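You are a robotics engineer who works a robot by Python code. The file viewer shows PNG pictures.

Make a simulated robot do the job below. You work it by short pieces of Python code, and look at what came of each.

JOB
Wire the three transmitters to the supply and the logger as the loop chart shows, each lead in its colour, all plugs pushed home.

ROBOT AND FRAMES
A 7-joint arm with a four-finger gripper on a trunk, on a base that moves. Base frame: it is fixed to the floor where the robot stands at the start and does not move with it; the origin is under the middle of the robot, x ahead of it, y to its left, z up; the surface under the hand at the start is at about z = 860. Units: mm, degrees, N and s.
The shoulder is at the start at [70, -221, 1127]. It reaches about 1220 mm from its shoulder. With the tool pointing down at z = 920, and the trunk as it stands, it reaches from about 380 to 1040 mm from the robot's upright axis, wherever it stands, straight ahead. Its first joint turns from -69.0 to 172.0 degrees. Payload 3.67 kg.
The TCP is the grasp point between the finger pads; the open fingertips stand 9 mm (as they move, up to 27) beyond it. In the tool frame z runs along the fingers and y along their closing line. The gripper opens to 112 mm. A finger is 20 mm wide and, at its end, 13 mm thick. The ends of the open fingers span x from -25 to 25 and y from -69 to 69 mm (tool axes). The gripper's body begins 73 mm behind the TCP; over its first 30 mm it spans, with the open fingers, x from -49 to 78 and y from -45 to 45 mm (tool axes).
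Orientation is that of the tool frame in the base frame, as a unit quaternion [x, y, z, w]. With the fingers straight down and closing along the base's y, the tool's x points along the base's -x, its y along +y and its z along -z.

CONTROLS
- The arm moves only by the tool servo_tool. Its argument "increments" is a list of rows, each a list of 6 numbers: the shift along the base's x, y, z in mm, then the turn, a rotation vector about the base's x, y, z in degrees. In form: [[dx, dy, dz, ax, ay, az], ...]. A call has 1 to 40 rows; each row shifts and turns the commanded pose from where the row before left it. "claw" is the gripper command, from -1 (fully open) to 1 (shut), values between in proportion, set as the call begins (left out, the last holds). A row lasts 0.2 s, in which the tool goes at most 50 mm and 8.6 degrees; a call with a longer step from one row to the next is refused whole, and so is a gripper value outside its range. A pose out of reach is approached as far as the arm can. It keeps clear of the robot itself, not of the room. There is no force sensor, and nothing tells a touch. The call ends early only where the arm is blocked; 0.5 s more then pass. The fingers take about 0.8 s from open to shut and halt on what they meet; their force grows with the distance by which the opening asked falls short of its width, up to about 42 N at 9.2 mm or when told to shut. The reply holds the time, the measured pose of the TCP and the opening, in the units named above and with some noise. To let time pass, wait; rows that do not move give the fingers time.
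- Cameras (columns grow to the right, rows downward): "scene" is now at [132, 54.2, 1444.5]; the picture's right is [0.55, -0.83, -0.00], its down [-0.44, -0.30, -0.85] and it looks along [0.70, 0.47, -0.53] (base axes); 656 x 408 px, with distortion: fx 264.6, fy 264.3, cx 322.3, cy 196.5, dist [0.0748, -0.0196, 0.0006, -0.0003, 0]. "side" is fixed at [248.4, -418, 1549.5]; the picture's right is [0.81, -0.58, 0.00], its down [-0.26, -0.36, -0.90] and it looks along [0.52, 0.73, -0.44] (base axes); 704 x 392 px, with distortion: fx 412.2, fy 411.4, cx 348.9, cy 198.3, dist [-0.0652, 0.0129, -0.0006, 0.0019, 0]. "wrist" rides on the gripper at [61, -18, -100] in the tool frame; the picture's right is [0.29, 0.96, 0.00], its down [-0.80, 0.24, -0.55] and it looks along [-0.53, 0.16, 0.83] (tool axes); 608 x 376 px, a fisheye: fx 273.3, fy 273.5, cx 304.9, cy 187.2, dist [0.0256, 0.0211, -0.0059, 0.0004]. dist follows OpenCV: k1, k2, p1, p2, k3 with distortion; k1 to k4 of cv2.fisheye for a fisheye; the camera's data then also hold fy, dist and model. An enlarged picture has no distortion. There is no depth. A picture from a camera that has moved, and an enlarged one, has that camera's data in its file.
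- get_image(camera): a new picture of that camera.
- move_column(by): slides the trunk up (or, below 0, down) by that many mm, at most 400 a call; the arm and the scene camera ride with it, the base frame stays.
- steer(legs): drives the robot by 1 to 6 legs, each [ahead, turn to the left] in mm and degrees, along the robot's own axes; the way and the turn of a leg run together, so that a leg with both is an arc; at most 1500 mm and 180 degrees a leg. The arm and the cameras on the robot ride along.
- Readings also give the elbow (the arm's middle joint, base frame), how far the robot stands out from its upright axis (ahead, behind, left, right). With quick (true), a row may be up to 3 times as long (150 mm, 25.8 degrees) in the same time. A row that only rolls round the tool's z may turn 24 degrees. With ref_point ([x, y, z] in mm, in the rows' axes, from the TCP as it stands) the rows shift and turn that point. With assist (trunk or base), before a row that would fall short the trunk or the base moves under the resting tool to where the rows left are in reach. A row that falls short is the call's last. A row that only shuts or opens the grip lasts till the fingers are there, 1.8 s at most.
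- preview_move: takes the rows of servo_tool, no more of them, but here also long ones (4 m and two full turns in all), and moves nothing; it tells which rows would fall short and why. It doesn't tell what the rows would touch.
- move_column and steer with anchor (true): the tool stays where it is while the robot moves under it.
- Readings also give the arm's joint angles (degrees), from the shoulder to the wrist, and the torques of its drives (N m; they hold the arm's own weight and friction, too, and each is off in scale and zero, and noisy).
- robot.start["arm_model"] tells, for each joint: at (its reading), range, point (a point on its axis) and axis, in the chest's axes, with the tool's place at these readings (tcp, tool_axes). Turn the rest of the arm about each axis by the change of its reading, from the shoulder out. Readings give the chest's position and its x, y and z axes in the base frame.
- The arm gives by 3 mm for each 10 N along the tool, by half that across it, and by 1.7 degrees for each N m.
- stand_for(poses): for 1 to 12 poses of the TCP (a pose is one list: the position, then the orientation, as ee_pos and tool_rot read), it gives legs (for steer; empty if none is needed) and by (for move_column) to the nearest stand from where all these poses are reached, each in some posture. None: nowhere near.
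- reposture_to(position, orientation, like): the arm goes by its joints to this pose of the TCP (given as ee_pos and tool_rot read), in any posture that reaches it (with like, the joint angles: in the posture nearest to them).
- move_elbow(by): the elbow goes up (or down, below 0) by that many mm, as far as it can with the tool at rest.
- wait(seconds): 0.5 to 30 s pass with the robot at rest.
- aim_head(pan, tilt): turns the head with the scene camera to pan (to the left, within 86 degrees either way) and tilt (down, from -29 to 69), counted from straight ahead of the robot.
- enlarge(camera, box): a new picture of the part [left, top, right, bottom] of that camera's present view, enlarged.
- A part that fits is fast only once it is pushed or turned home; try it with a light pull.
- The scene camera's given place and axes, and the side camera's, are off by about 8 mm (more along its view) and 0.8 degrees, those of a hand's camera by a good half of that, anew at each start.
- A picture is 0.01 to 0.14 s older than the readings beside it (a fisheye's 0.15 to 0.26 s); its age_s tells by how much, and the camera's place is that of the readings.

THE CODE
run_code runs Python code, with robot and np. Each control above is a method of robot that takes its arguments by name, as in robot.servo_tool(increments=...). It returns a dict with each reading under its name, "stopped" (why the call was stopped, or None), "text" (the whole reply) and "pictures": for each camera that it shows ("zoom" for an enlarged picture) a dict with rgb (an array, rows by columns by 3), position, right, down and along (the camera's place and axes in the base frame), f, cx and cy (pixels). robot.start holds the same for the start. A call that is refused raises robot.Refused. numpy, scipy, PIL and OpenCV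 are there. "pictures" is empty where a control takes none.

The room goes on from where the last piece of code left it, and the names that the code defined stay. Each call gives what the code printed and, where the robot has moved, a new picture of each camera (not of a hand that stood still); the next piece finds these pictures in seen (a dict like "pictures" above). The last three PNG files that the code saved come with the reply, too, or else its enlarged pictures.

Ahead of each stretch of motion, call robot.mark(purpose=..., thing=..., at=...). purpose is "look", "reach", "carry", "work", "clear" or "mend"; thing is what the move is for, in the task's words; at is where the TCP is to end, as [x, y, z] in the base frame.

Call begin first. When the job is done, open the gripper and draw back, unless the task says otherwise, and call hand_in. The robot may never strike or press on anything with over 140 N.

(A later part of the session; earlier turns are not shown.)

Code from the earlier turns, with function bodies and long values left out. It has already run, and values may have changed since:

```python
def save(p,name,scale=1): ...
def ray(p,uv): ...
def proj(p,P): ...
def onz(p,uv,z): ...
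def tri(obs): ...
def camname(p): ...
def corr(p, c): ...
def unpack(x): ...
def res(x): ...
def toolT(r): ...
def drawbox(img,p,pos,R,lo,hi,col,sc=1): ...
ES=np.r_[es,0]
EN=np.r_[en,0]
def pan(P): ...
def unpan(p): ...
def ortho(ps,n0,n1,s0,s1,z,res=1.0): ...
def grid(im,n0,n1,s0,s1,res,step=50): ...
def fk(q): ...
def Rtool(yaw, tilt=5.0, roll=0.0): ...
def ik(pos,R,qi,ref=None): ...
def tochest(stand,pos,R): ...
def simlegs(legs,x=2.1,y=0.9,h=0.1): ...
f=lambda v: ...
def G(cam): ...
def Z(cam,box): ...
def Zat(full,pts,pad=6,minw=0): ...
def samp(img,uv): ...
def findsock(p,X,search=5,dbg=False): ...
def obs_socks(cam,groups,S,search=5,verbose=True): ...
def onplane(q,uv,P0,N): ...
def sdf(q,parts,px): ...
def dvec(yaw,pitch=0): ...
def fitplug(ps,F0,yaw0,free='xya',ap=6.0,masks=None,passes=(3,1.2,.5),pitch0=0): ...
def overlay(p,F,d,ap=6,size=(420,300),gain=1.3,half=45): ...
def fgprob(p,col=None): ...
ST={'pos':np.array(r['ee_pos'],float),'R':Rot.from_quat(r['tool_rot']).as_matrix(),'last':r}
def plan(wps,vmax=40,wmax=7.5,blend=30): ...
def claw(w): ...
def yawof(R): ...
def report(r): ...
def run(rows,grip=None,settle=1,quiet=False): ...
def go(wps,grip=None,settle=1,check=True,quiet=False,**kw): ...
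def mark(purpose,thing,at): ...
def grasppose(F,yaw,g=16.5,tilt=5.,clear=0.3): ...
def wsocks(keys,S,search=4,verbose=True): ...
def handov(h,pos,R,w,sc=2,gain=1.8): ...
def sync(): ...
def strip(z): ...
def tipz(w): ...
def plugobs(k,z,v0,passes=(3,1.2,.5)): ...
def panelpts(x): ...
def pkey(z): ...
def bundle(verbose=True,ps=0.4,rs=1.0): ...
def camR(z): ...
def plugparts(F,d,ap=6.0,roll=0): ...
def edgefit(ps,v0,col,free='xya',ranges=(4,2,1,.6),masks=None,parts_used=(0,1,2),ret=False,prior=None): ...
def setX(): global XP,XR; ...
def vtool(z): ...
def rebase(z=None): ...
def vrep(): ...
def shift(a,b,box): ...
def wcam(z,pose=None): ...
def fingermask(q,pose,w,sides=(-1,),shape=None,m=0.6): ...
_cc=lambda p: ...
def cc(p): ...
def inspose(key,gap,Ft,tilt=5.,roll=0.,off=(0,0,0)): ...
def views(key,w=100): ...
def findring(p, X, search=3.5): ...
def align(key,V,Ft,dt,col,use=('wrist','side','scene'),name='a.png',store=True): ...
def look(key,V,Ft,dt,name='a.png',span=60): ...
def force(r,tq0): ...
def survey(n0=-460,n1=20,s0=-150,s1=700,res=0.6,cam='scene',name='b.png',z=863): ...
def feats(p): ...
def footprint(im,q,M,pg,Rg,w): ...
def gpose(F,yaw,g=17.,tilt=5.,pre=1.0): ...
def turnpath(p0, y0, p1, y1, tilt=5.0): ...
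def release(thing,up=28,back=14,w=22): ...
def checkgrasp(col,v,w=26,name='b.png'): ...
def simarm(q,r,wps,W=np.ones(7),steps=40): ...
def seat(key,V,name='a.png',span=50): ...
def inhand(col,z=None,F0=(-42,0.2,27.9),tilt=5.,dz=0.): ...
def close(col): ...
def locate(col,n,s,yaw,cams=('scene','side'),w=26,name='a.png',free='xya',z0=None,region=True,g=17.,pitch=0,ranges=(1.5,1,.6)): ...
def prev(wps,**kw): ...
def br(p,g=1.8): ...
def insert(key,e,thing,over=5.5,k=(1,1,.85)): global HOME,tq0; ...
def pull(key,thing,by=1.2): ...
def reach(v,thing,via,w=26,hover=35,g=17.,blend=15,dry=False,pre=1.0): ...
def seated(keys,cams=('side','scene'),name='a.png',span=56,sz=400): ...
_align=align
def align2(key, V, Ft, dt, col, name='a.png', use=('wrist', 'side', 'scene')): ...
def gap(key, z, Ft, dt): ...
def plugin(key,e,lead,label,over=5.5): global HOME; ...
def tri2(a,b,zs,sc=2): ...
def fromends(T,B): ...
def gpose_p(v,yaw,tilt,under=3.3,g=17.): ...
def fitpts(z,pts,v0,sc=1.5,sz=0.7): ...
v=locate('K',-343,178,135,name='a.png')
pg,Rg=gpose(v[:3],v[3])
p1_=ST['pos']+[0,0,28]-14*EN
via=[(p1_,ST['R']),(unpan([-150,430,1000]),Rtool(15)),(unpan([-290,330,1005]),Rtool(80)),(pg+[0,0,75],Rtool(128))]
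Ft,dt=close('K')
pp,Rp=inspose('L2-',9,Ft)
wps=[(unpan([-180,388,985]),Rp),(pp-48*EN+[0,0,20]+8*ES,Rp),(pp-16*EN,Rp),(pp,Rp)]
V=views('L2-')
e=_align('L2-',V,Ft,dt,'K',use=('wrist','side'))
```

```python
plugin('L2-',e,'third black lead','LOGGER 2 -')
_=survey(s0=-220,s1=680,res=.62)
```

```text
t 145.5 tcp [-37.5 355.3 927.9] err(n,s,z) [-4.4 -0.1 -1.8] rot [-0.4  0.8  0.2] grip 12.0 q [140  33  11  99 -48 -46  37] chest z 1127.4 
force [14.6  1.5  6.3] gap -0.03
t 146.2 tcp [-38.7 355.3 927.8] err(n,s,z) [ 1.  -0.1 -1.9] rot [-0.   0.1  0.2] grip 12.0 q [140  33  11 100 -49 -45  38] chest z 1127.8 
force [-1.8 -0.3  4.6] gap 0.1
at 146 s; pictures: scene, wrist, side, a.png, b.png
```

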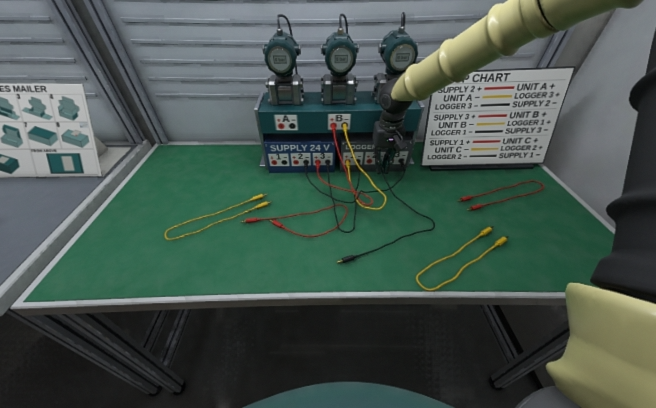

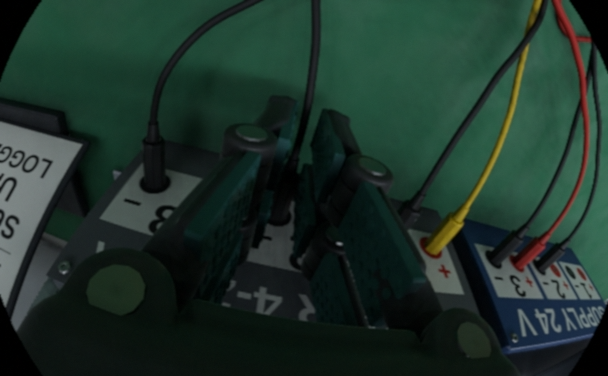

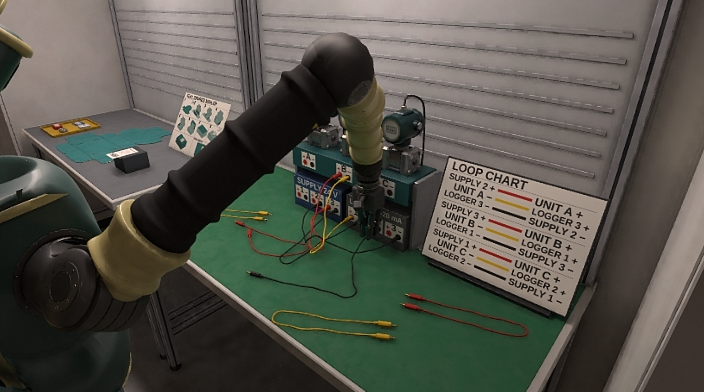

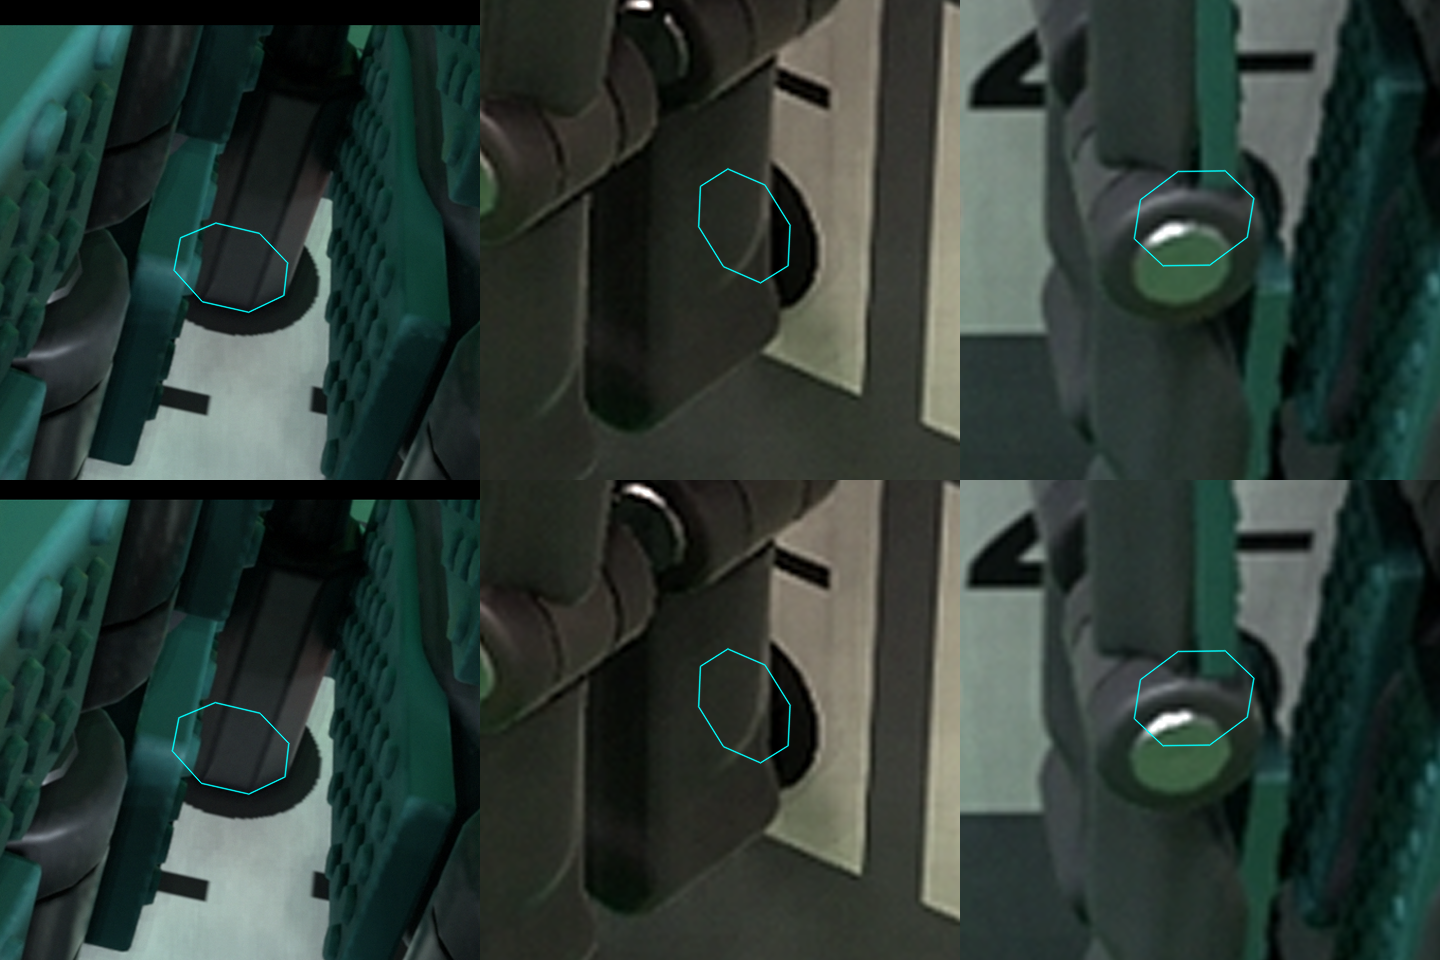

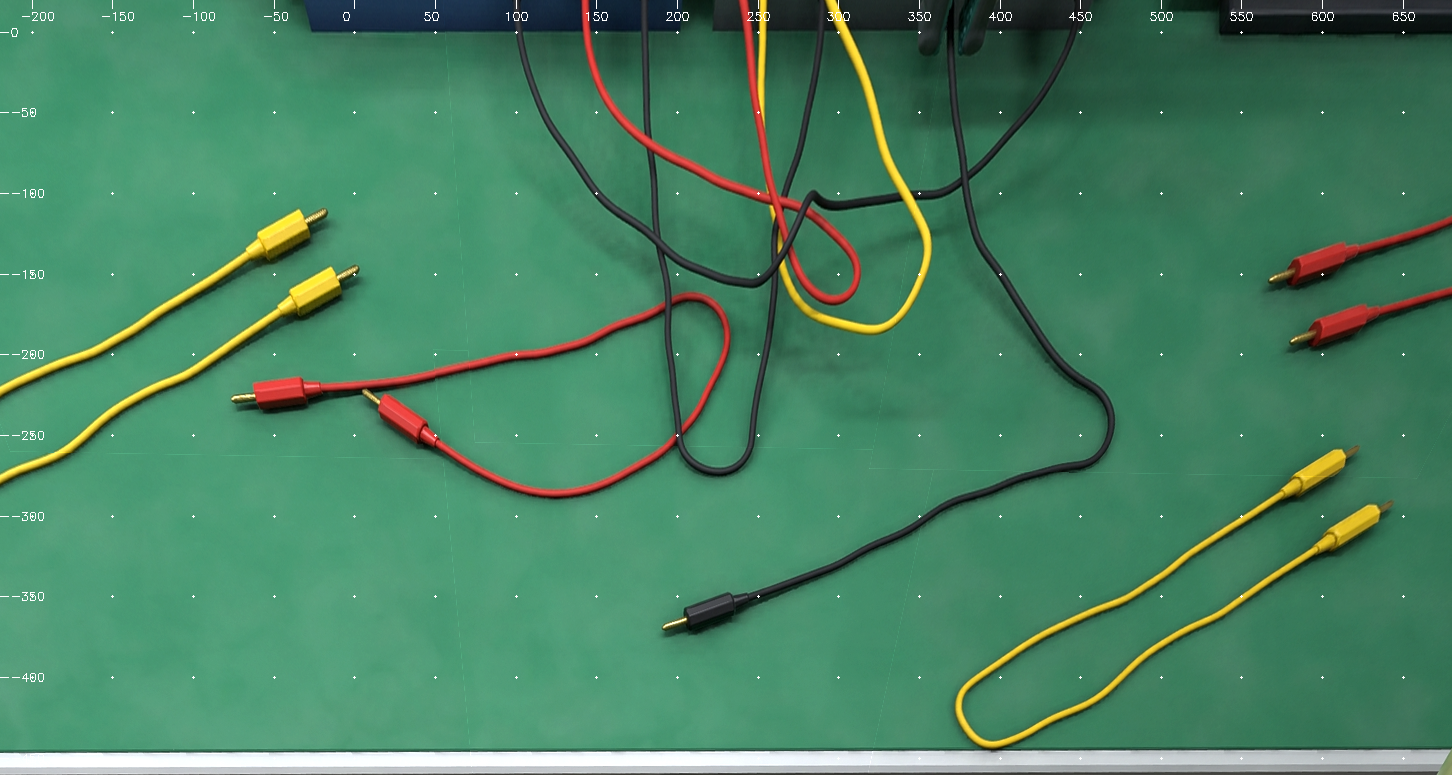

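```python
v=locate('K',-364,206,112,name='a.png')
pg,Rg=gpose(v[:3],v[3])
p1_=ST['pos']+[0,0,28]-14*EN
via=[(p1_,ST['R']),(unpan([-150,385,1000]),Rtool(10)),(unpan([-290,345,1000]),Rtool(65)),(pg+[0,0,70],Rtool(v[3]-6))]
release('third black lead, plug in LOGGER 2 -',w=23)
reach(v,'third black lead, second plug (for SUPPLY 1 -)',via,blend=20)
u,Ft0=checkgrasp('K',v)
assert -44.5<Ft0[0]<-39.8 and abs(Ft0[1])<3
Ft,dt=close('K')
pp,Rp=inspose('S1-',9,Ft)
mark('carry','third black lead, plug to SUPPLY 1 -',pp)
wps=[(ST['pos']+[0,0,45]-8*ES,Rtool(v[3]-6)),(unpan([-280,130,985]),Rtool(60)),(unpan([-185,45,970]),Rtool(15)),(pp-45*EN+[0,0,15],Rp),(pp-16*EN,Rp),(pp,Rp)]
r=go(wps,settle=2,vmax=30,blend=20)
V=views('S1-');e=align2('S1-',V,Ft,dt,'K')
_=survey(s0=-220,s1=680,res=.62)
```

```text
plug [-365.5  206.6  865.6] yaw 108.8 pitch 0.0 roll 0.0 res 0.12 | each [([-365.6, 206.5], 108.3), ([-365.5, 206.6], 109.3)]
t 151.9 tcp [-348.6  249.6  890.2] err(n,s,z) [2.7 1.1 1.4] rot [-0.1 -0.2  0.1] grip 26.0 q [144  42  23 138 -76 -44 -26] chest z 1127.7 
elbow [-411.9  621.2 1427.5]
plug in open hand [-42.4   1.3  28. ] dyaw 0.6 res 0.12 166 shift [-1.4  0.   0. ]
t 152.8 tcp [-350.5  250.1  888.6] err(n,s,z) [ 0.8  1.6 -0.2] rot [-0.2 -0.1  0.2] grip 12.0 q [144  42  23 138 -76 -43 -27] chest z 1127.4 
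in hand F [-43.36, 0.13, 28.09] yaw 0.94 res 0.06 52
t 157.1 tcp [-63.6  32.4 926.5] err(n,s,z) [ 1.9  1.9 -2. ] rot [0.2 0.1 0.1] grip 12.7 q [132   7  24  92 -35 -45  52] chest z 1127.6 
wrist: sock [-0.  -0.3  2.6] ring 51 n 29 res 0.07 | side: sock [ 0.  -0.2  0. ] ring 44 n 40 res 0.07 | scene: unused (2)
tip - socket (n,s,z) [-10.6, -0.14, -0.98] vs commanded [-1.6  0.1 -1. ] resid [ 0.   0.   0.1 -0.1]
at 157 s; pictures: scene, wrist, side, c.png, a.png, b.png
```

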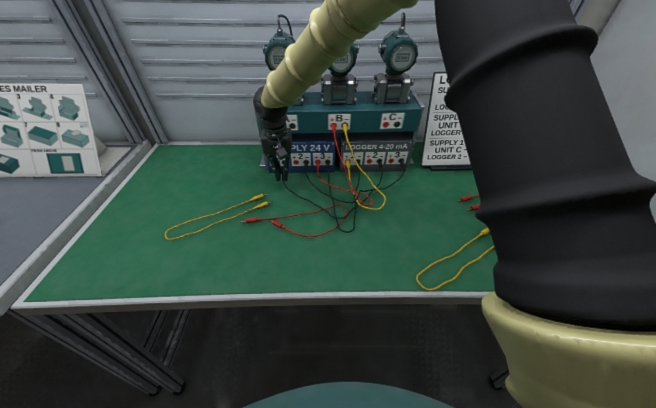

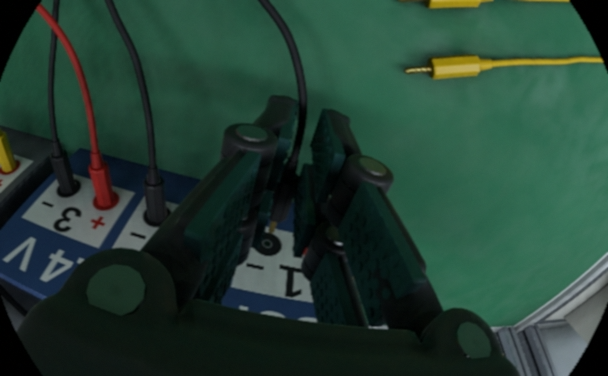

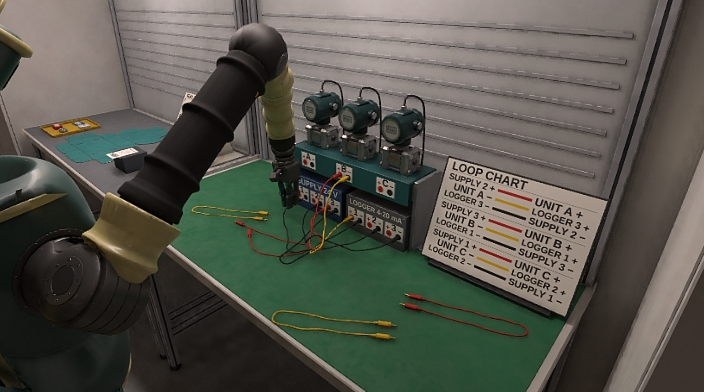

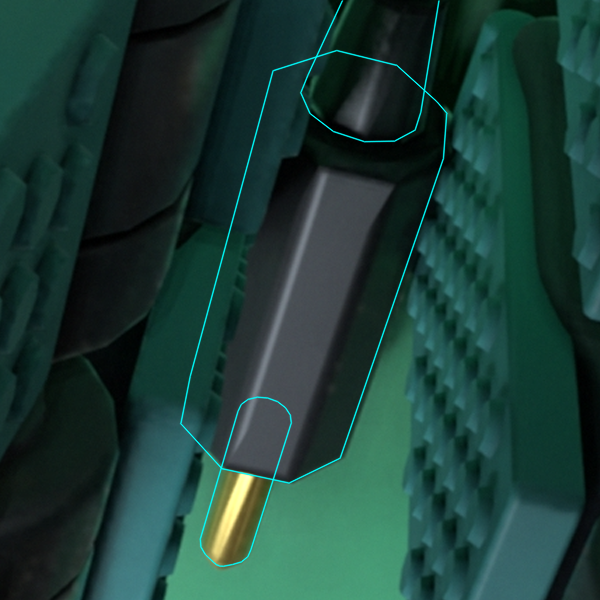

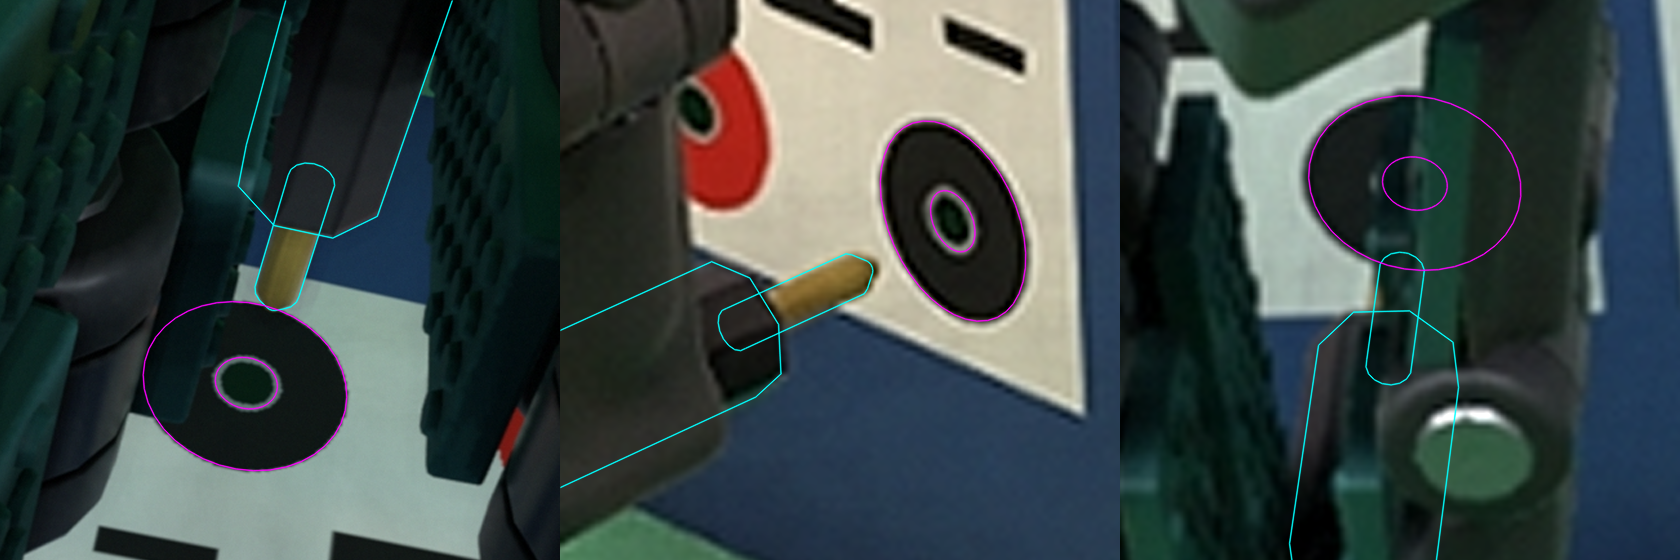

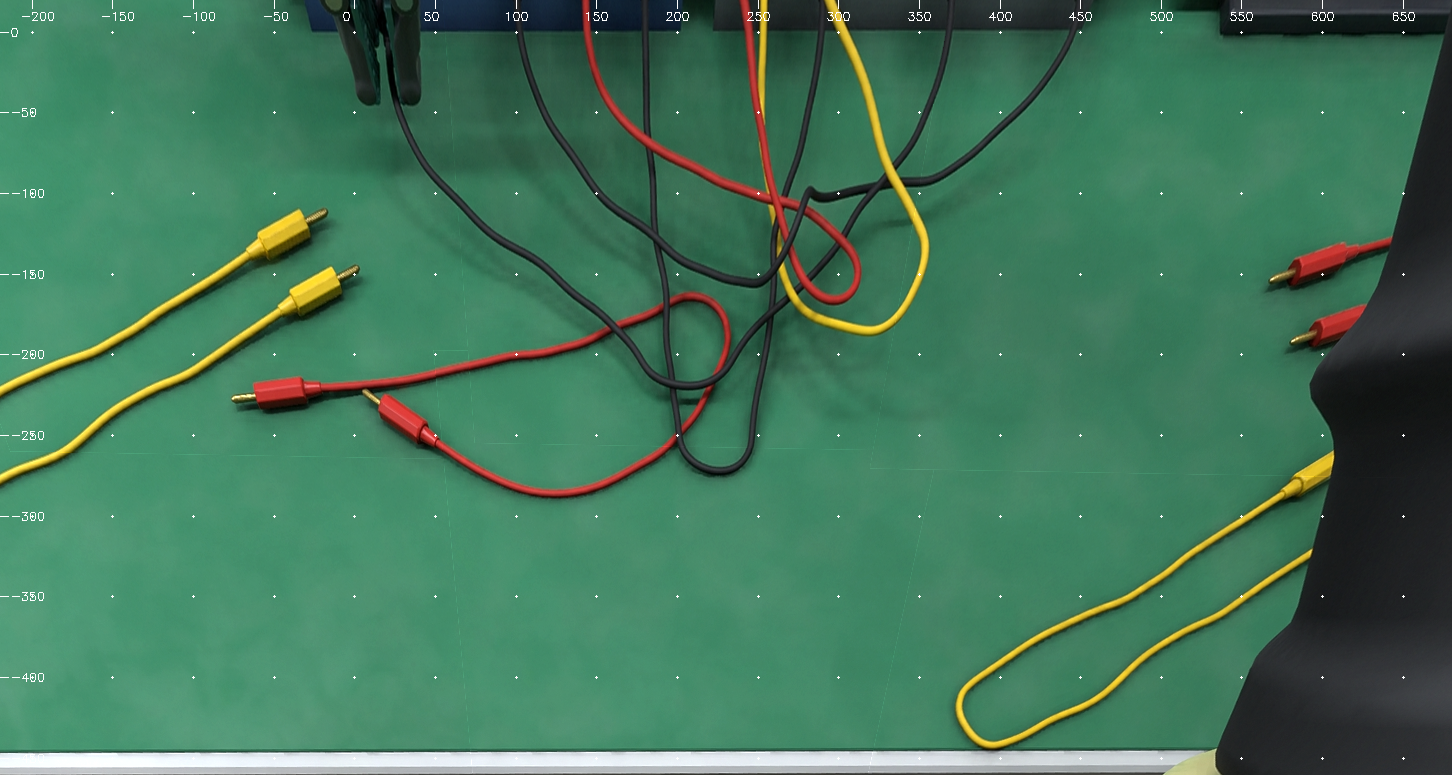

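```python
plugin('S1-',np.array([-10.3,-0.1,-1.05]),'third black lead','SUPPLY 1 -')
_=survey(s0=-300,s1=450,res=.55)
```

```text
t 159.0 tcp [-39.2  30.4 927.4] err(n,s,z) [-4.8 -0.2 -2. ] rot [-0.2  0.6 -0.2] grip 11.7 q [129   7  25  87 -35 -48  50] chest z 1126.5 
force [14.2 -1.2  1.2] gap 0.17
t 159.7 tcp [-39.5  30.5 926.9] err(n,s,z) [ 1.3 -0.2 -2.5] rot [ 0.1  0.  -0.3] grip 11.7 q [130   7  24  87 -35 -47  51] chest z 1127.6 
force [-5.6 -2.3  2.1] gap 0.3
at 160 s; pictures: scene, wrist, side, a.png, b.png
```

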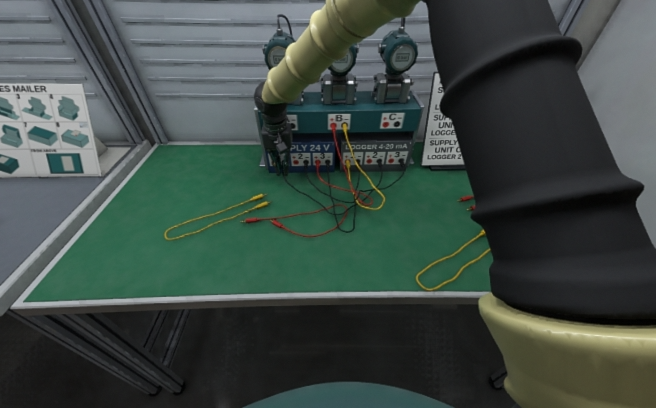

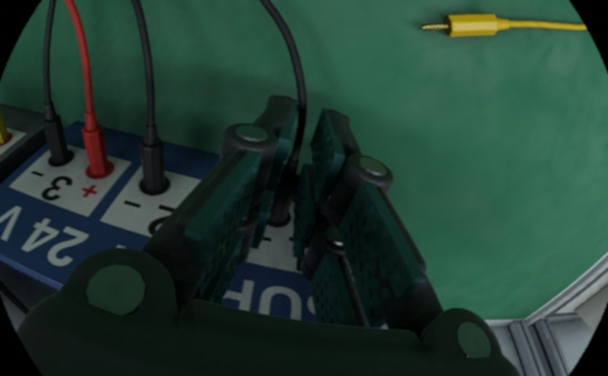

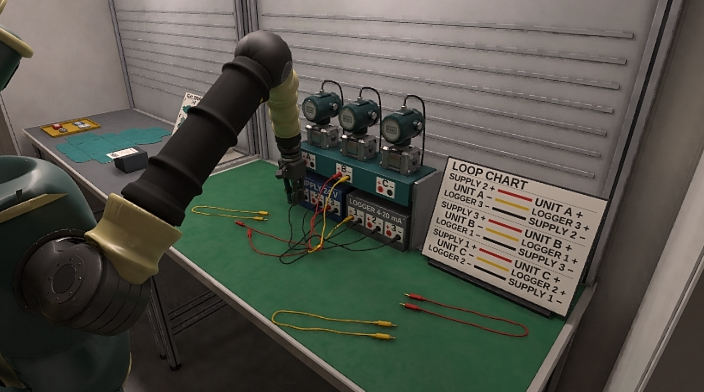

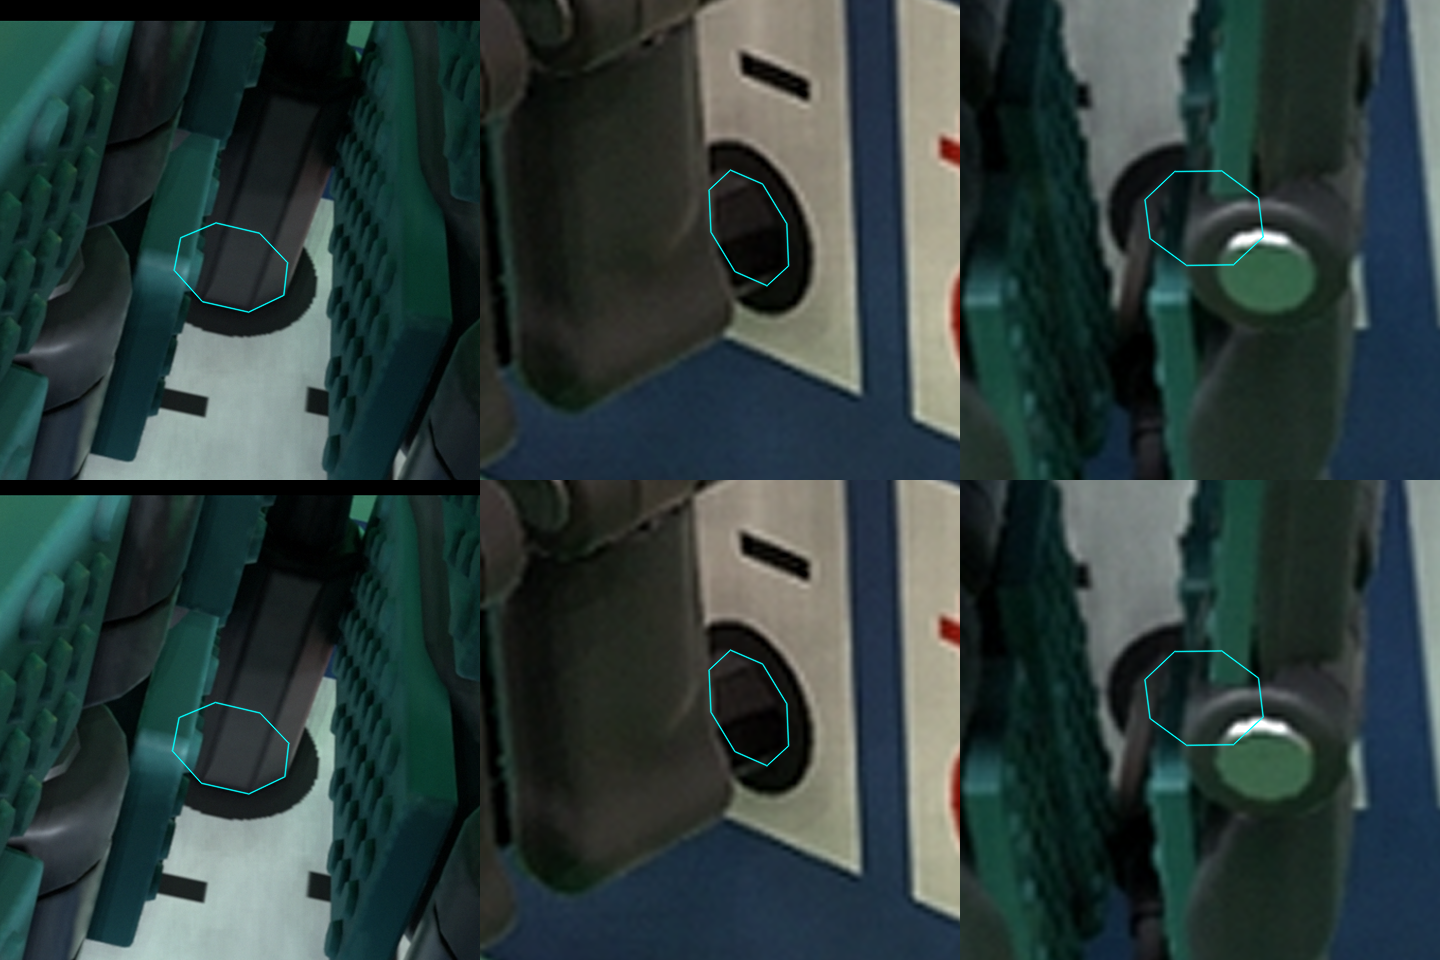

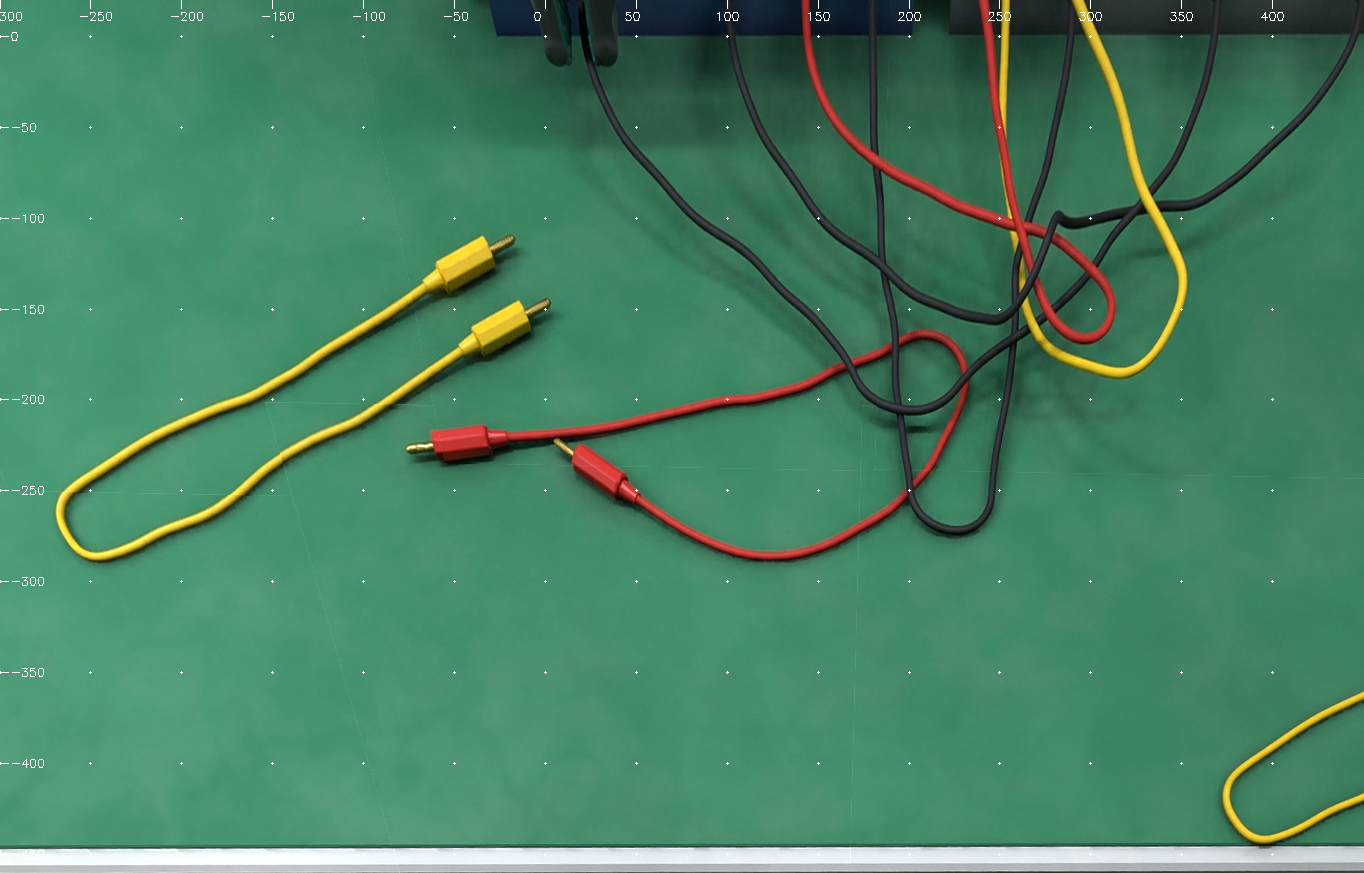

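```python
v=locate('R',-227,-60,96,name='a.png')
pg,Rg=gpose(v[:3],v[3])
p1_=ST['pos']+[0,0,28]-14*EN
via=[(p1_,ST['R']),(unpan([-115,15,965]),Rtool(20))]
reach(v,'',via,dry=True,hover=50)
```

```text
plug [-227.4  -59.5  865.6] yaw 97.4 pitch 0.0 roll 0.0 res 0.08 | each [([-227.6, -59.8], 97.7), ([-227.2, -58.8], 97.0)]
(17, 'every row is in reach')
(array([133.,   8.,  25.,  90., -35., -48.,  51.]), array([-353.,  310., 1454.]))
(array([135.,  10.,  29.,  98., -40., -46.,  39.]), array([-365.,  332., 1471.]))
(array([128.,  19.,  45., 108., -56., -51., -19.]), array([-323.,  397., 1417.]))
(array([126.,  18.,  43., 108., -59., -47., -18.]), array([-311.,  382., 1399.]))
at 160 s; pictures: scene, wrist, side, a.png
```

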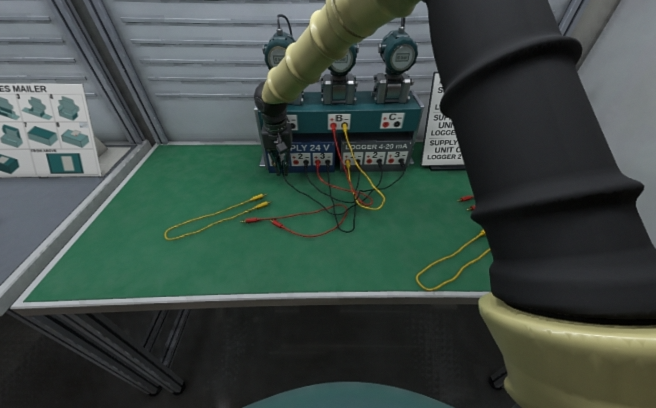

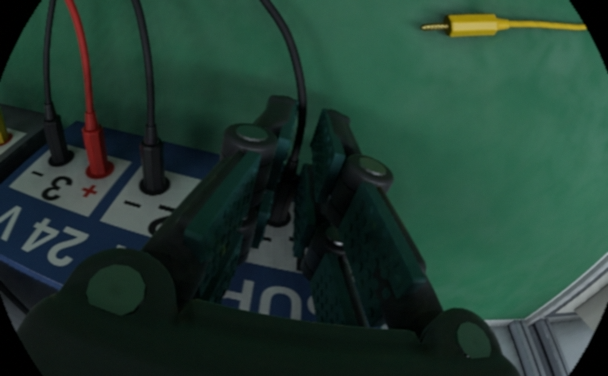

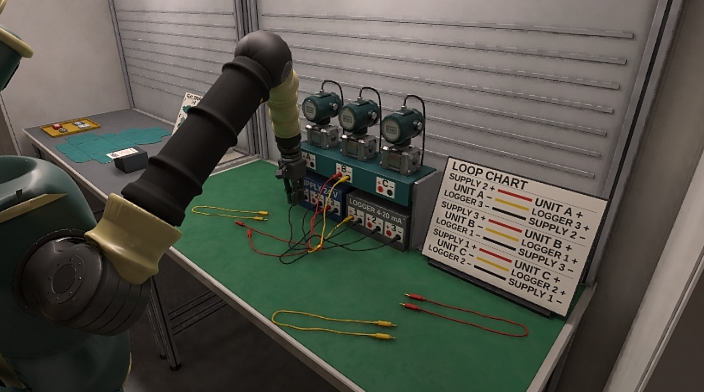

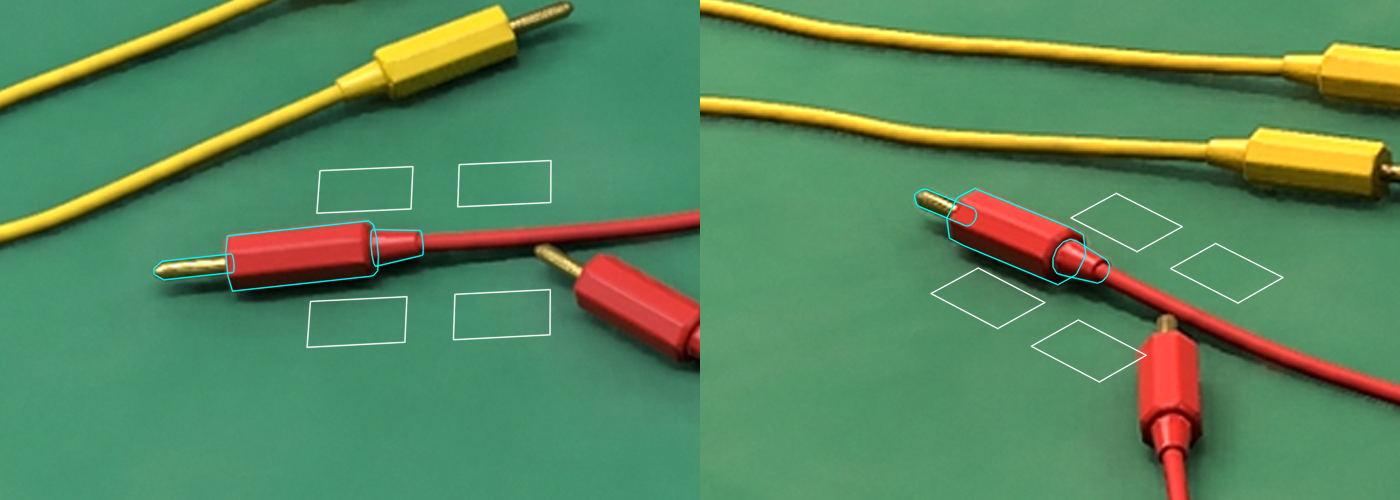

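```python
release('third black lead, plug in SUPPLY 1 -',w=23)
reach(v,'second red lead, first plug (for SUPPLY 2 +)',via,hover=50)
u,Ft0=checkgrasp('R',v)
assert -44.5<Ft0[0]<-39.8 and abs(Ft0[1])<3
Ft,dt=close('R')
pp,Rp=inspose('S2+',9,Ft)
mark('carry','second red lead, plug to SUPPLY 2 +',pp)
wps=[(ST['pos']+[0,0,45]+6*EN,Rtool(v[3]-8)),(unpan([-150,30,975]),Rtool(35)),(pp-35*EN+[0,0,22],Rp),(pp-12*EN,Rp),(pp,Rp)]
r=go(wps,settle=2,vmax=30,blend=16)
V=views('S2+');e=align2('S2+',V,Ft,dt,'R')
_=survey(s0=-300,s1=450,res=.55)
```

```text
t 165.1 tcp [-221.9  -17.8  889.2] err(n,s,z) [-0.2 -2.1  0.4] rot [-0.1 -0.  -0.2] grip 26.2 q [125  17  43 108 -59 -47 -17] chest z 1127.8 
elbow [-310.1  376.3 1397.1]
plug in open hand [-39.5   0.1  27.8] dyaw 0.6 res 0.06 166 shift [0.2 2.5 0. ]
Traceback (most recent call last):
  File "code80", line 5, in <module>
    assert -44.5<Ft0[0]<-39.8 and abs(Ft0[1])<3
           ^^^^^^^^^^^^^^^^^^^^^^^^^^^^^^^^^^^^
AssertionError
at 165 s; pictures: scene, wrist, side, b.png
```

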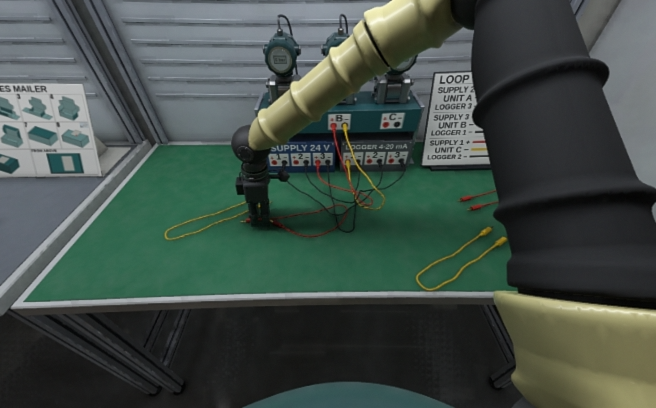

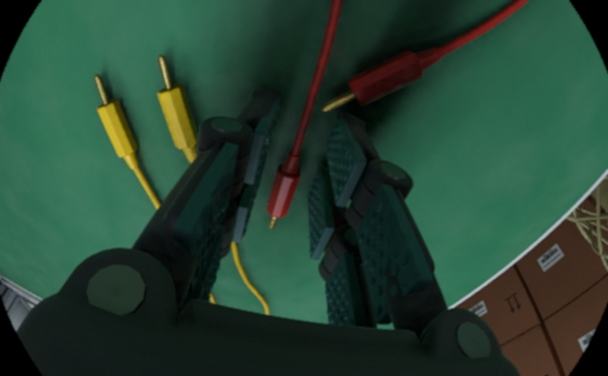

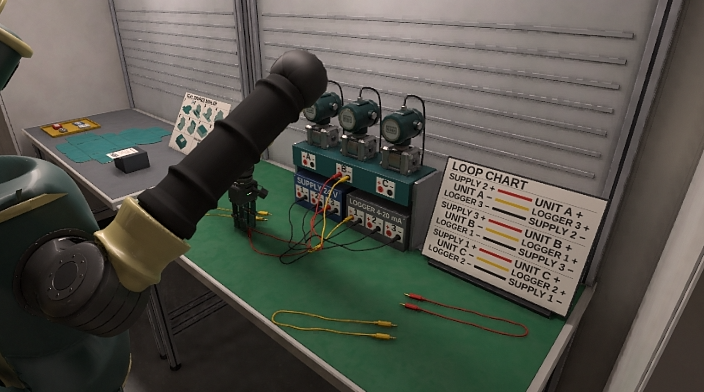

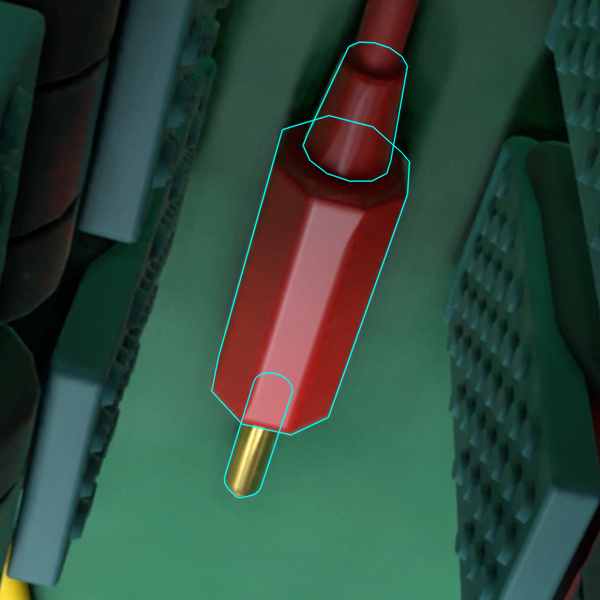

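```python
r=run([np.r_[-1.3*dvec(v[3]),0,0,0]],settle=0,quiet=True)
Ft,dt=close('R')
pp,Rp=inspose('S2+',9,Ft)
mark('carry','second red lead, plug to SUPPLY 2 +',pp)
wps=[(ST['pos']+[0,0,45]+6*EN,Rtool(v[3]-8)),(unpan([-150,30,975]),Rtool(35)),(pp-35*EN+[0,0,22],Rp),(pp-12*EN,Rp),(pp,Rp)]
r=go(wps,settle=2,vmax=30,blend=16)
V=views('S2+');e=align2('S2+',V,Ft,dt,'R')
_=survey(s0=-300,s1=450,res=.55)
```

```text
t 166.4 tcp [-221.3  -14.9  888.3] err(n,s,z) [ 0.2 -0.5 -0.5] rot [ 0.  -0.  -0.2] grip 12.1 q [125  17  43 108 -59 -46 -17] chest z 1127.2 
in hand F [-42.16, 0.41, 27.98] yaw 0.37 res 0.07 85
t 170.4 tcp [-65.8  71.2 927.1] err(n,s,z) [-1.6  0.4 -1.4] rot [-0.4 -0.1  0.2] grip 12.1 q [133  10  23  94 -38 -44  52] chest z 1126.8 
wrist: sock [0.  0.9 2.1] ring 61 n 29 res 0.06 | side: sock [ 0.  -0.2 -0. ] ring 37 n 40 res 0.05 | scene: unused (12)
tip - socket (n,s,z) [-11.01, -0.86, -0.27] vs commanded [-2.  -0.8 -0.3] resid [ 0.3 -0.7  1.2 -1.7]
at 170 s; pictures: scene, wrist, side, c.png, a.png, b.png
```

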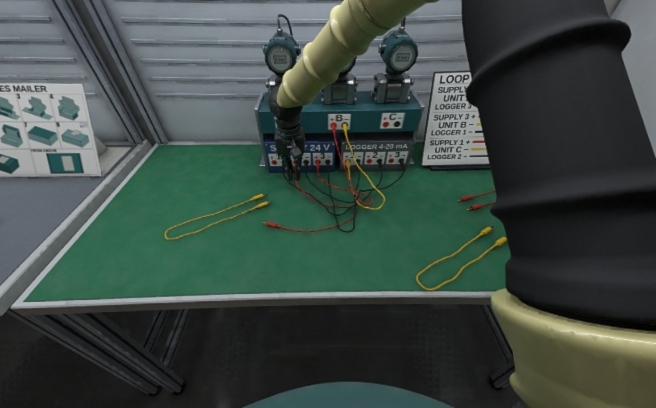

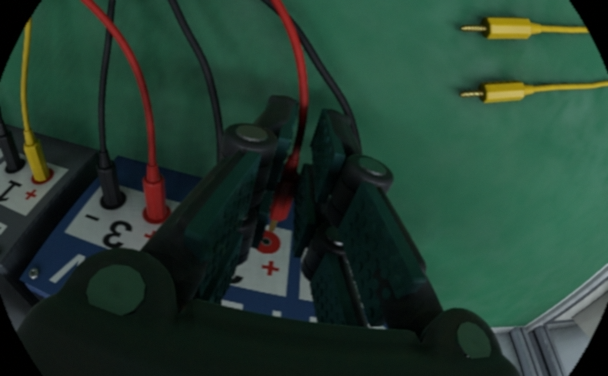

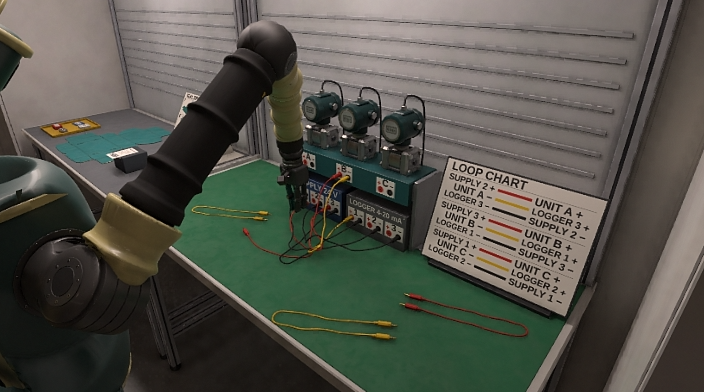

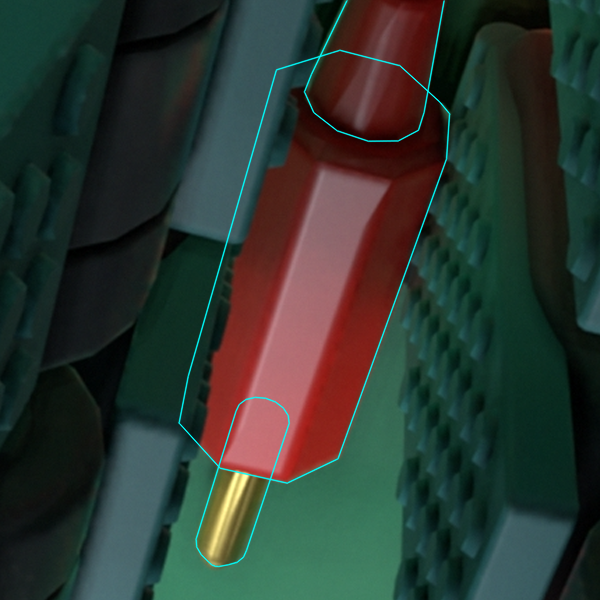

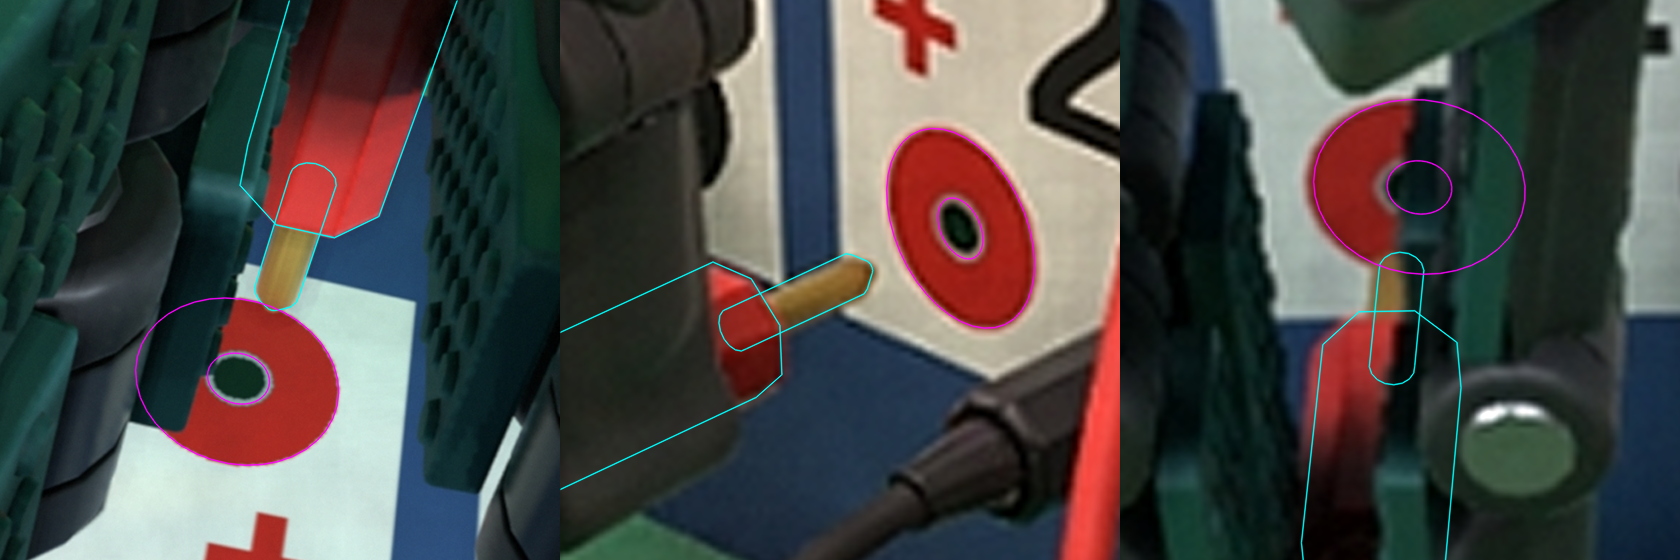

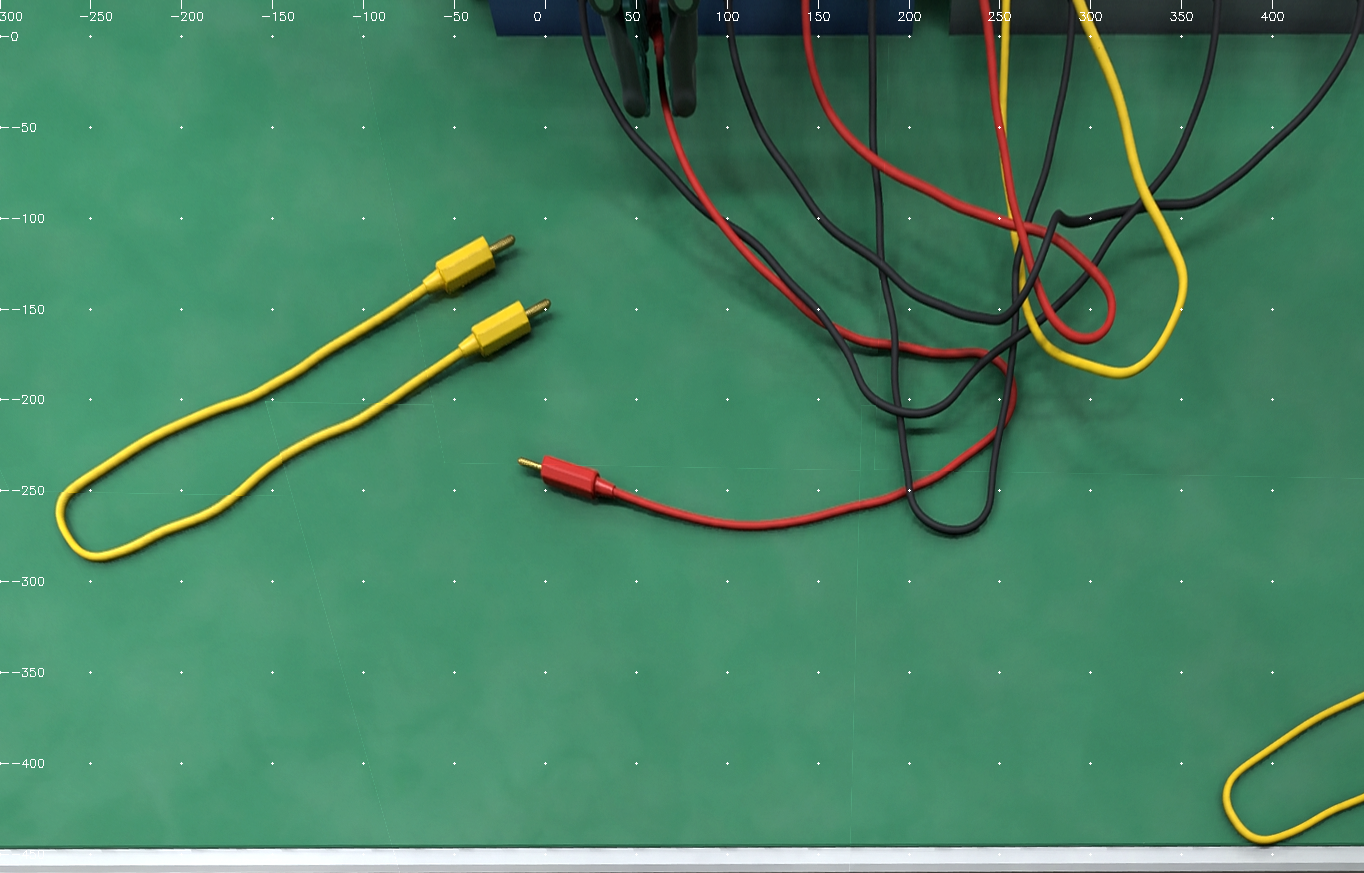

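```python
plugin('S2+',e,'second red lead','SUPPLY 2 +')
v=locate('Y',-120,-31,-60,name='c.png')
_=survey(s0=-300,s1=450,res=.55)
```

```text
t 172.6 tcp [-37.8  70.8 927.7] err(n,s,z) [-5.1 -0.9 -1. ] rot [-0.2  0.4 -0.2] grip 12.1 q [131  10  23  90 -37 -46  49] chest z 1127.7 
force [12.2  2.1  2.7] gap 0.12
t 173.3 tcp [-38.9  72.  927.5] err(n,s,z) [-0.1  0.3 -1.2] rot [ 0.2 -0.2 -0.1] grip 12.1 q [131  10  23  90 -37 -46  49] chest z 1126.8 
force [-4.4  0.1  1.1] gap 0.2
plug [-121.   -30.4  865.6] yaw -61.4 pitch 0.0 roll 0.0 res 0.11 | each [([-121.0, -30.5], -61.2), ([-120.9, -30.5], -62.1)]
at 173 s; pictures: scene, wrist, side, a.png, c.png, b.png
```

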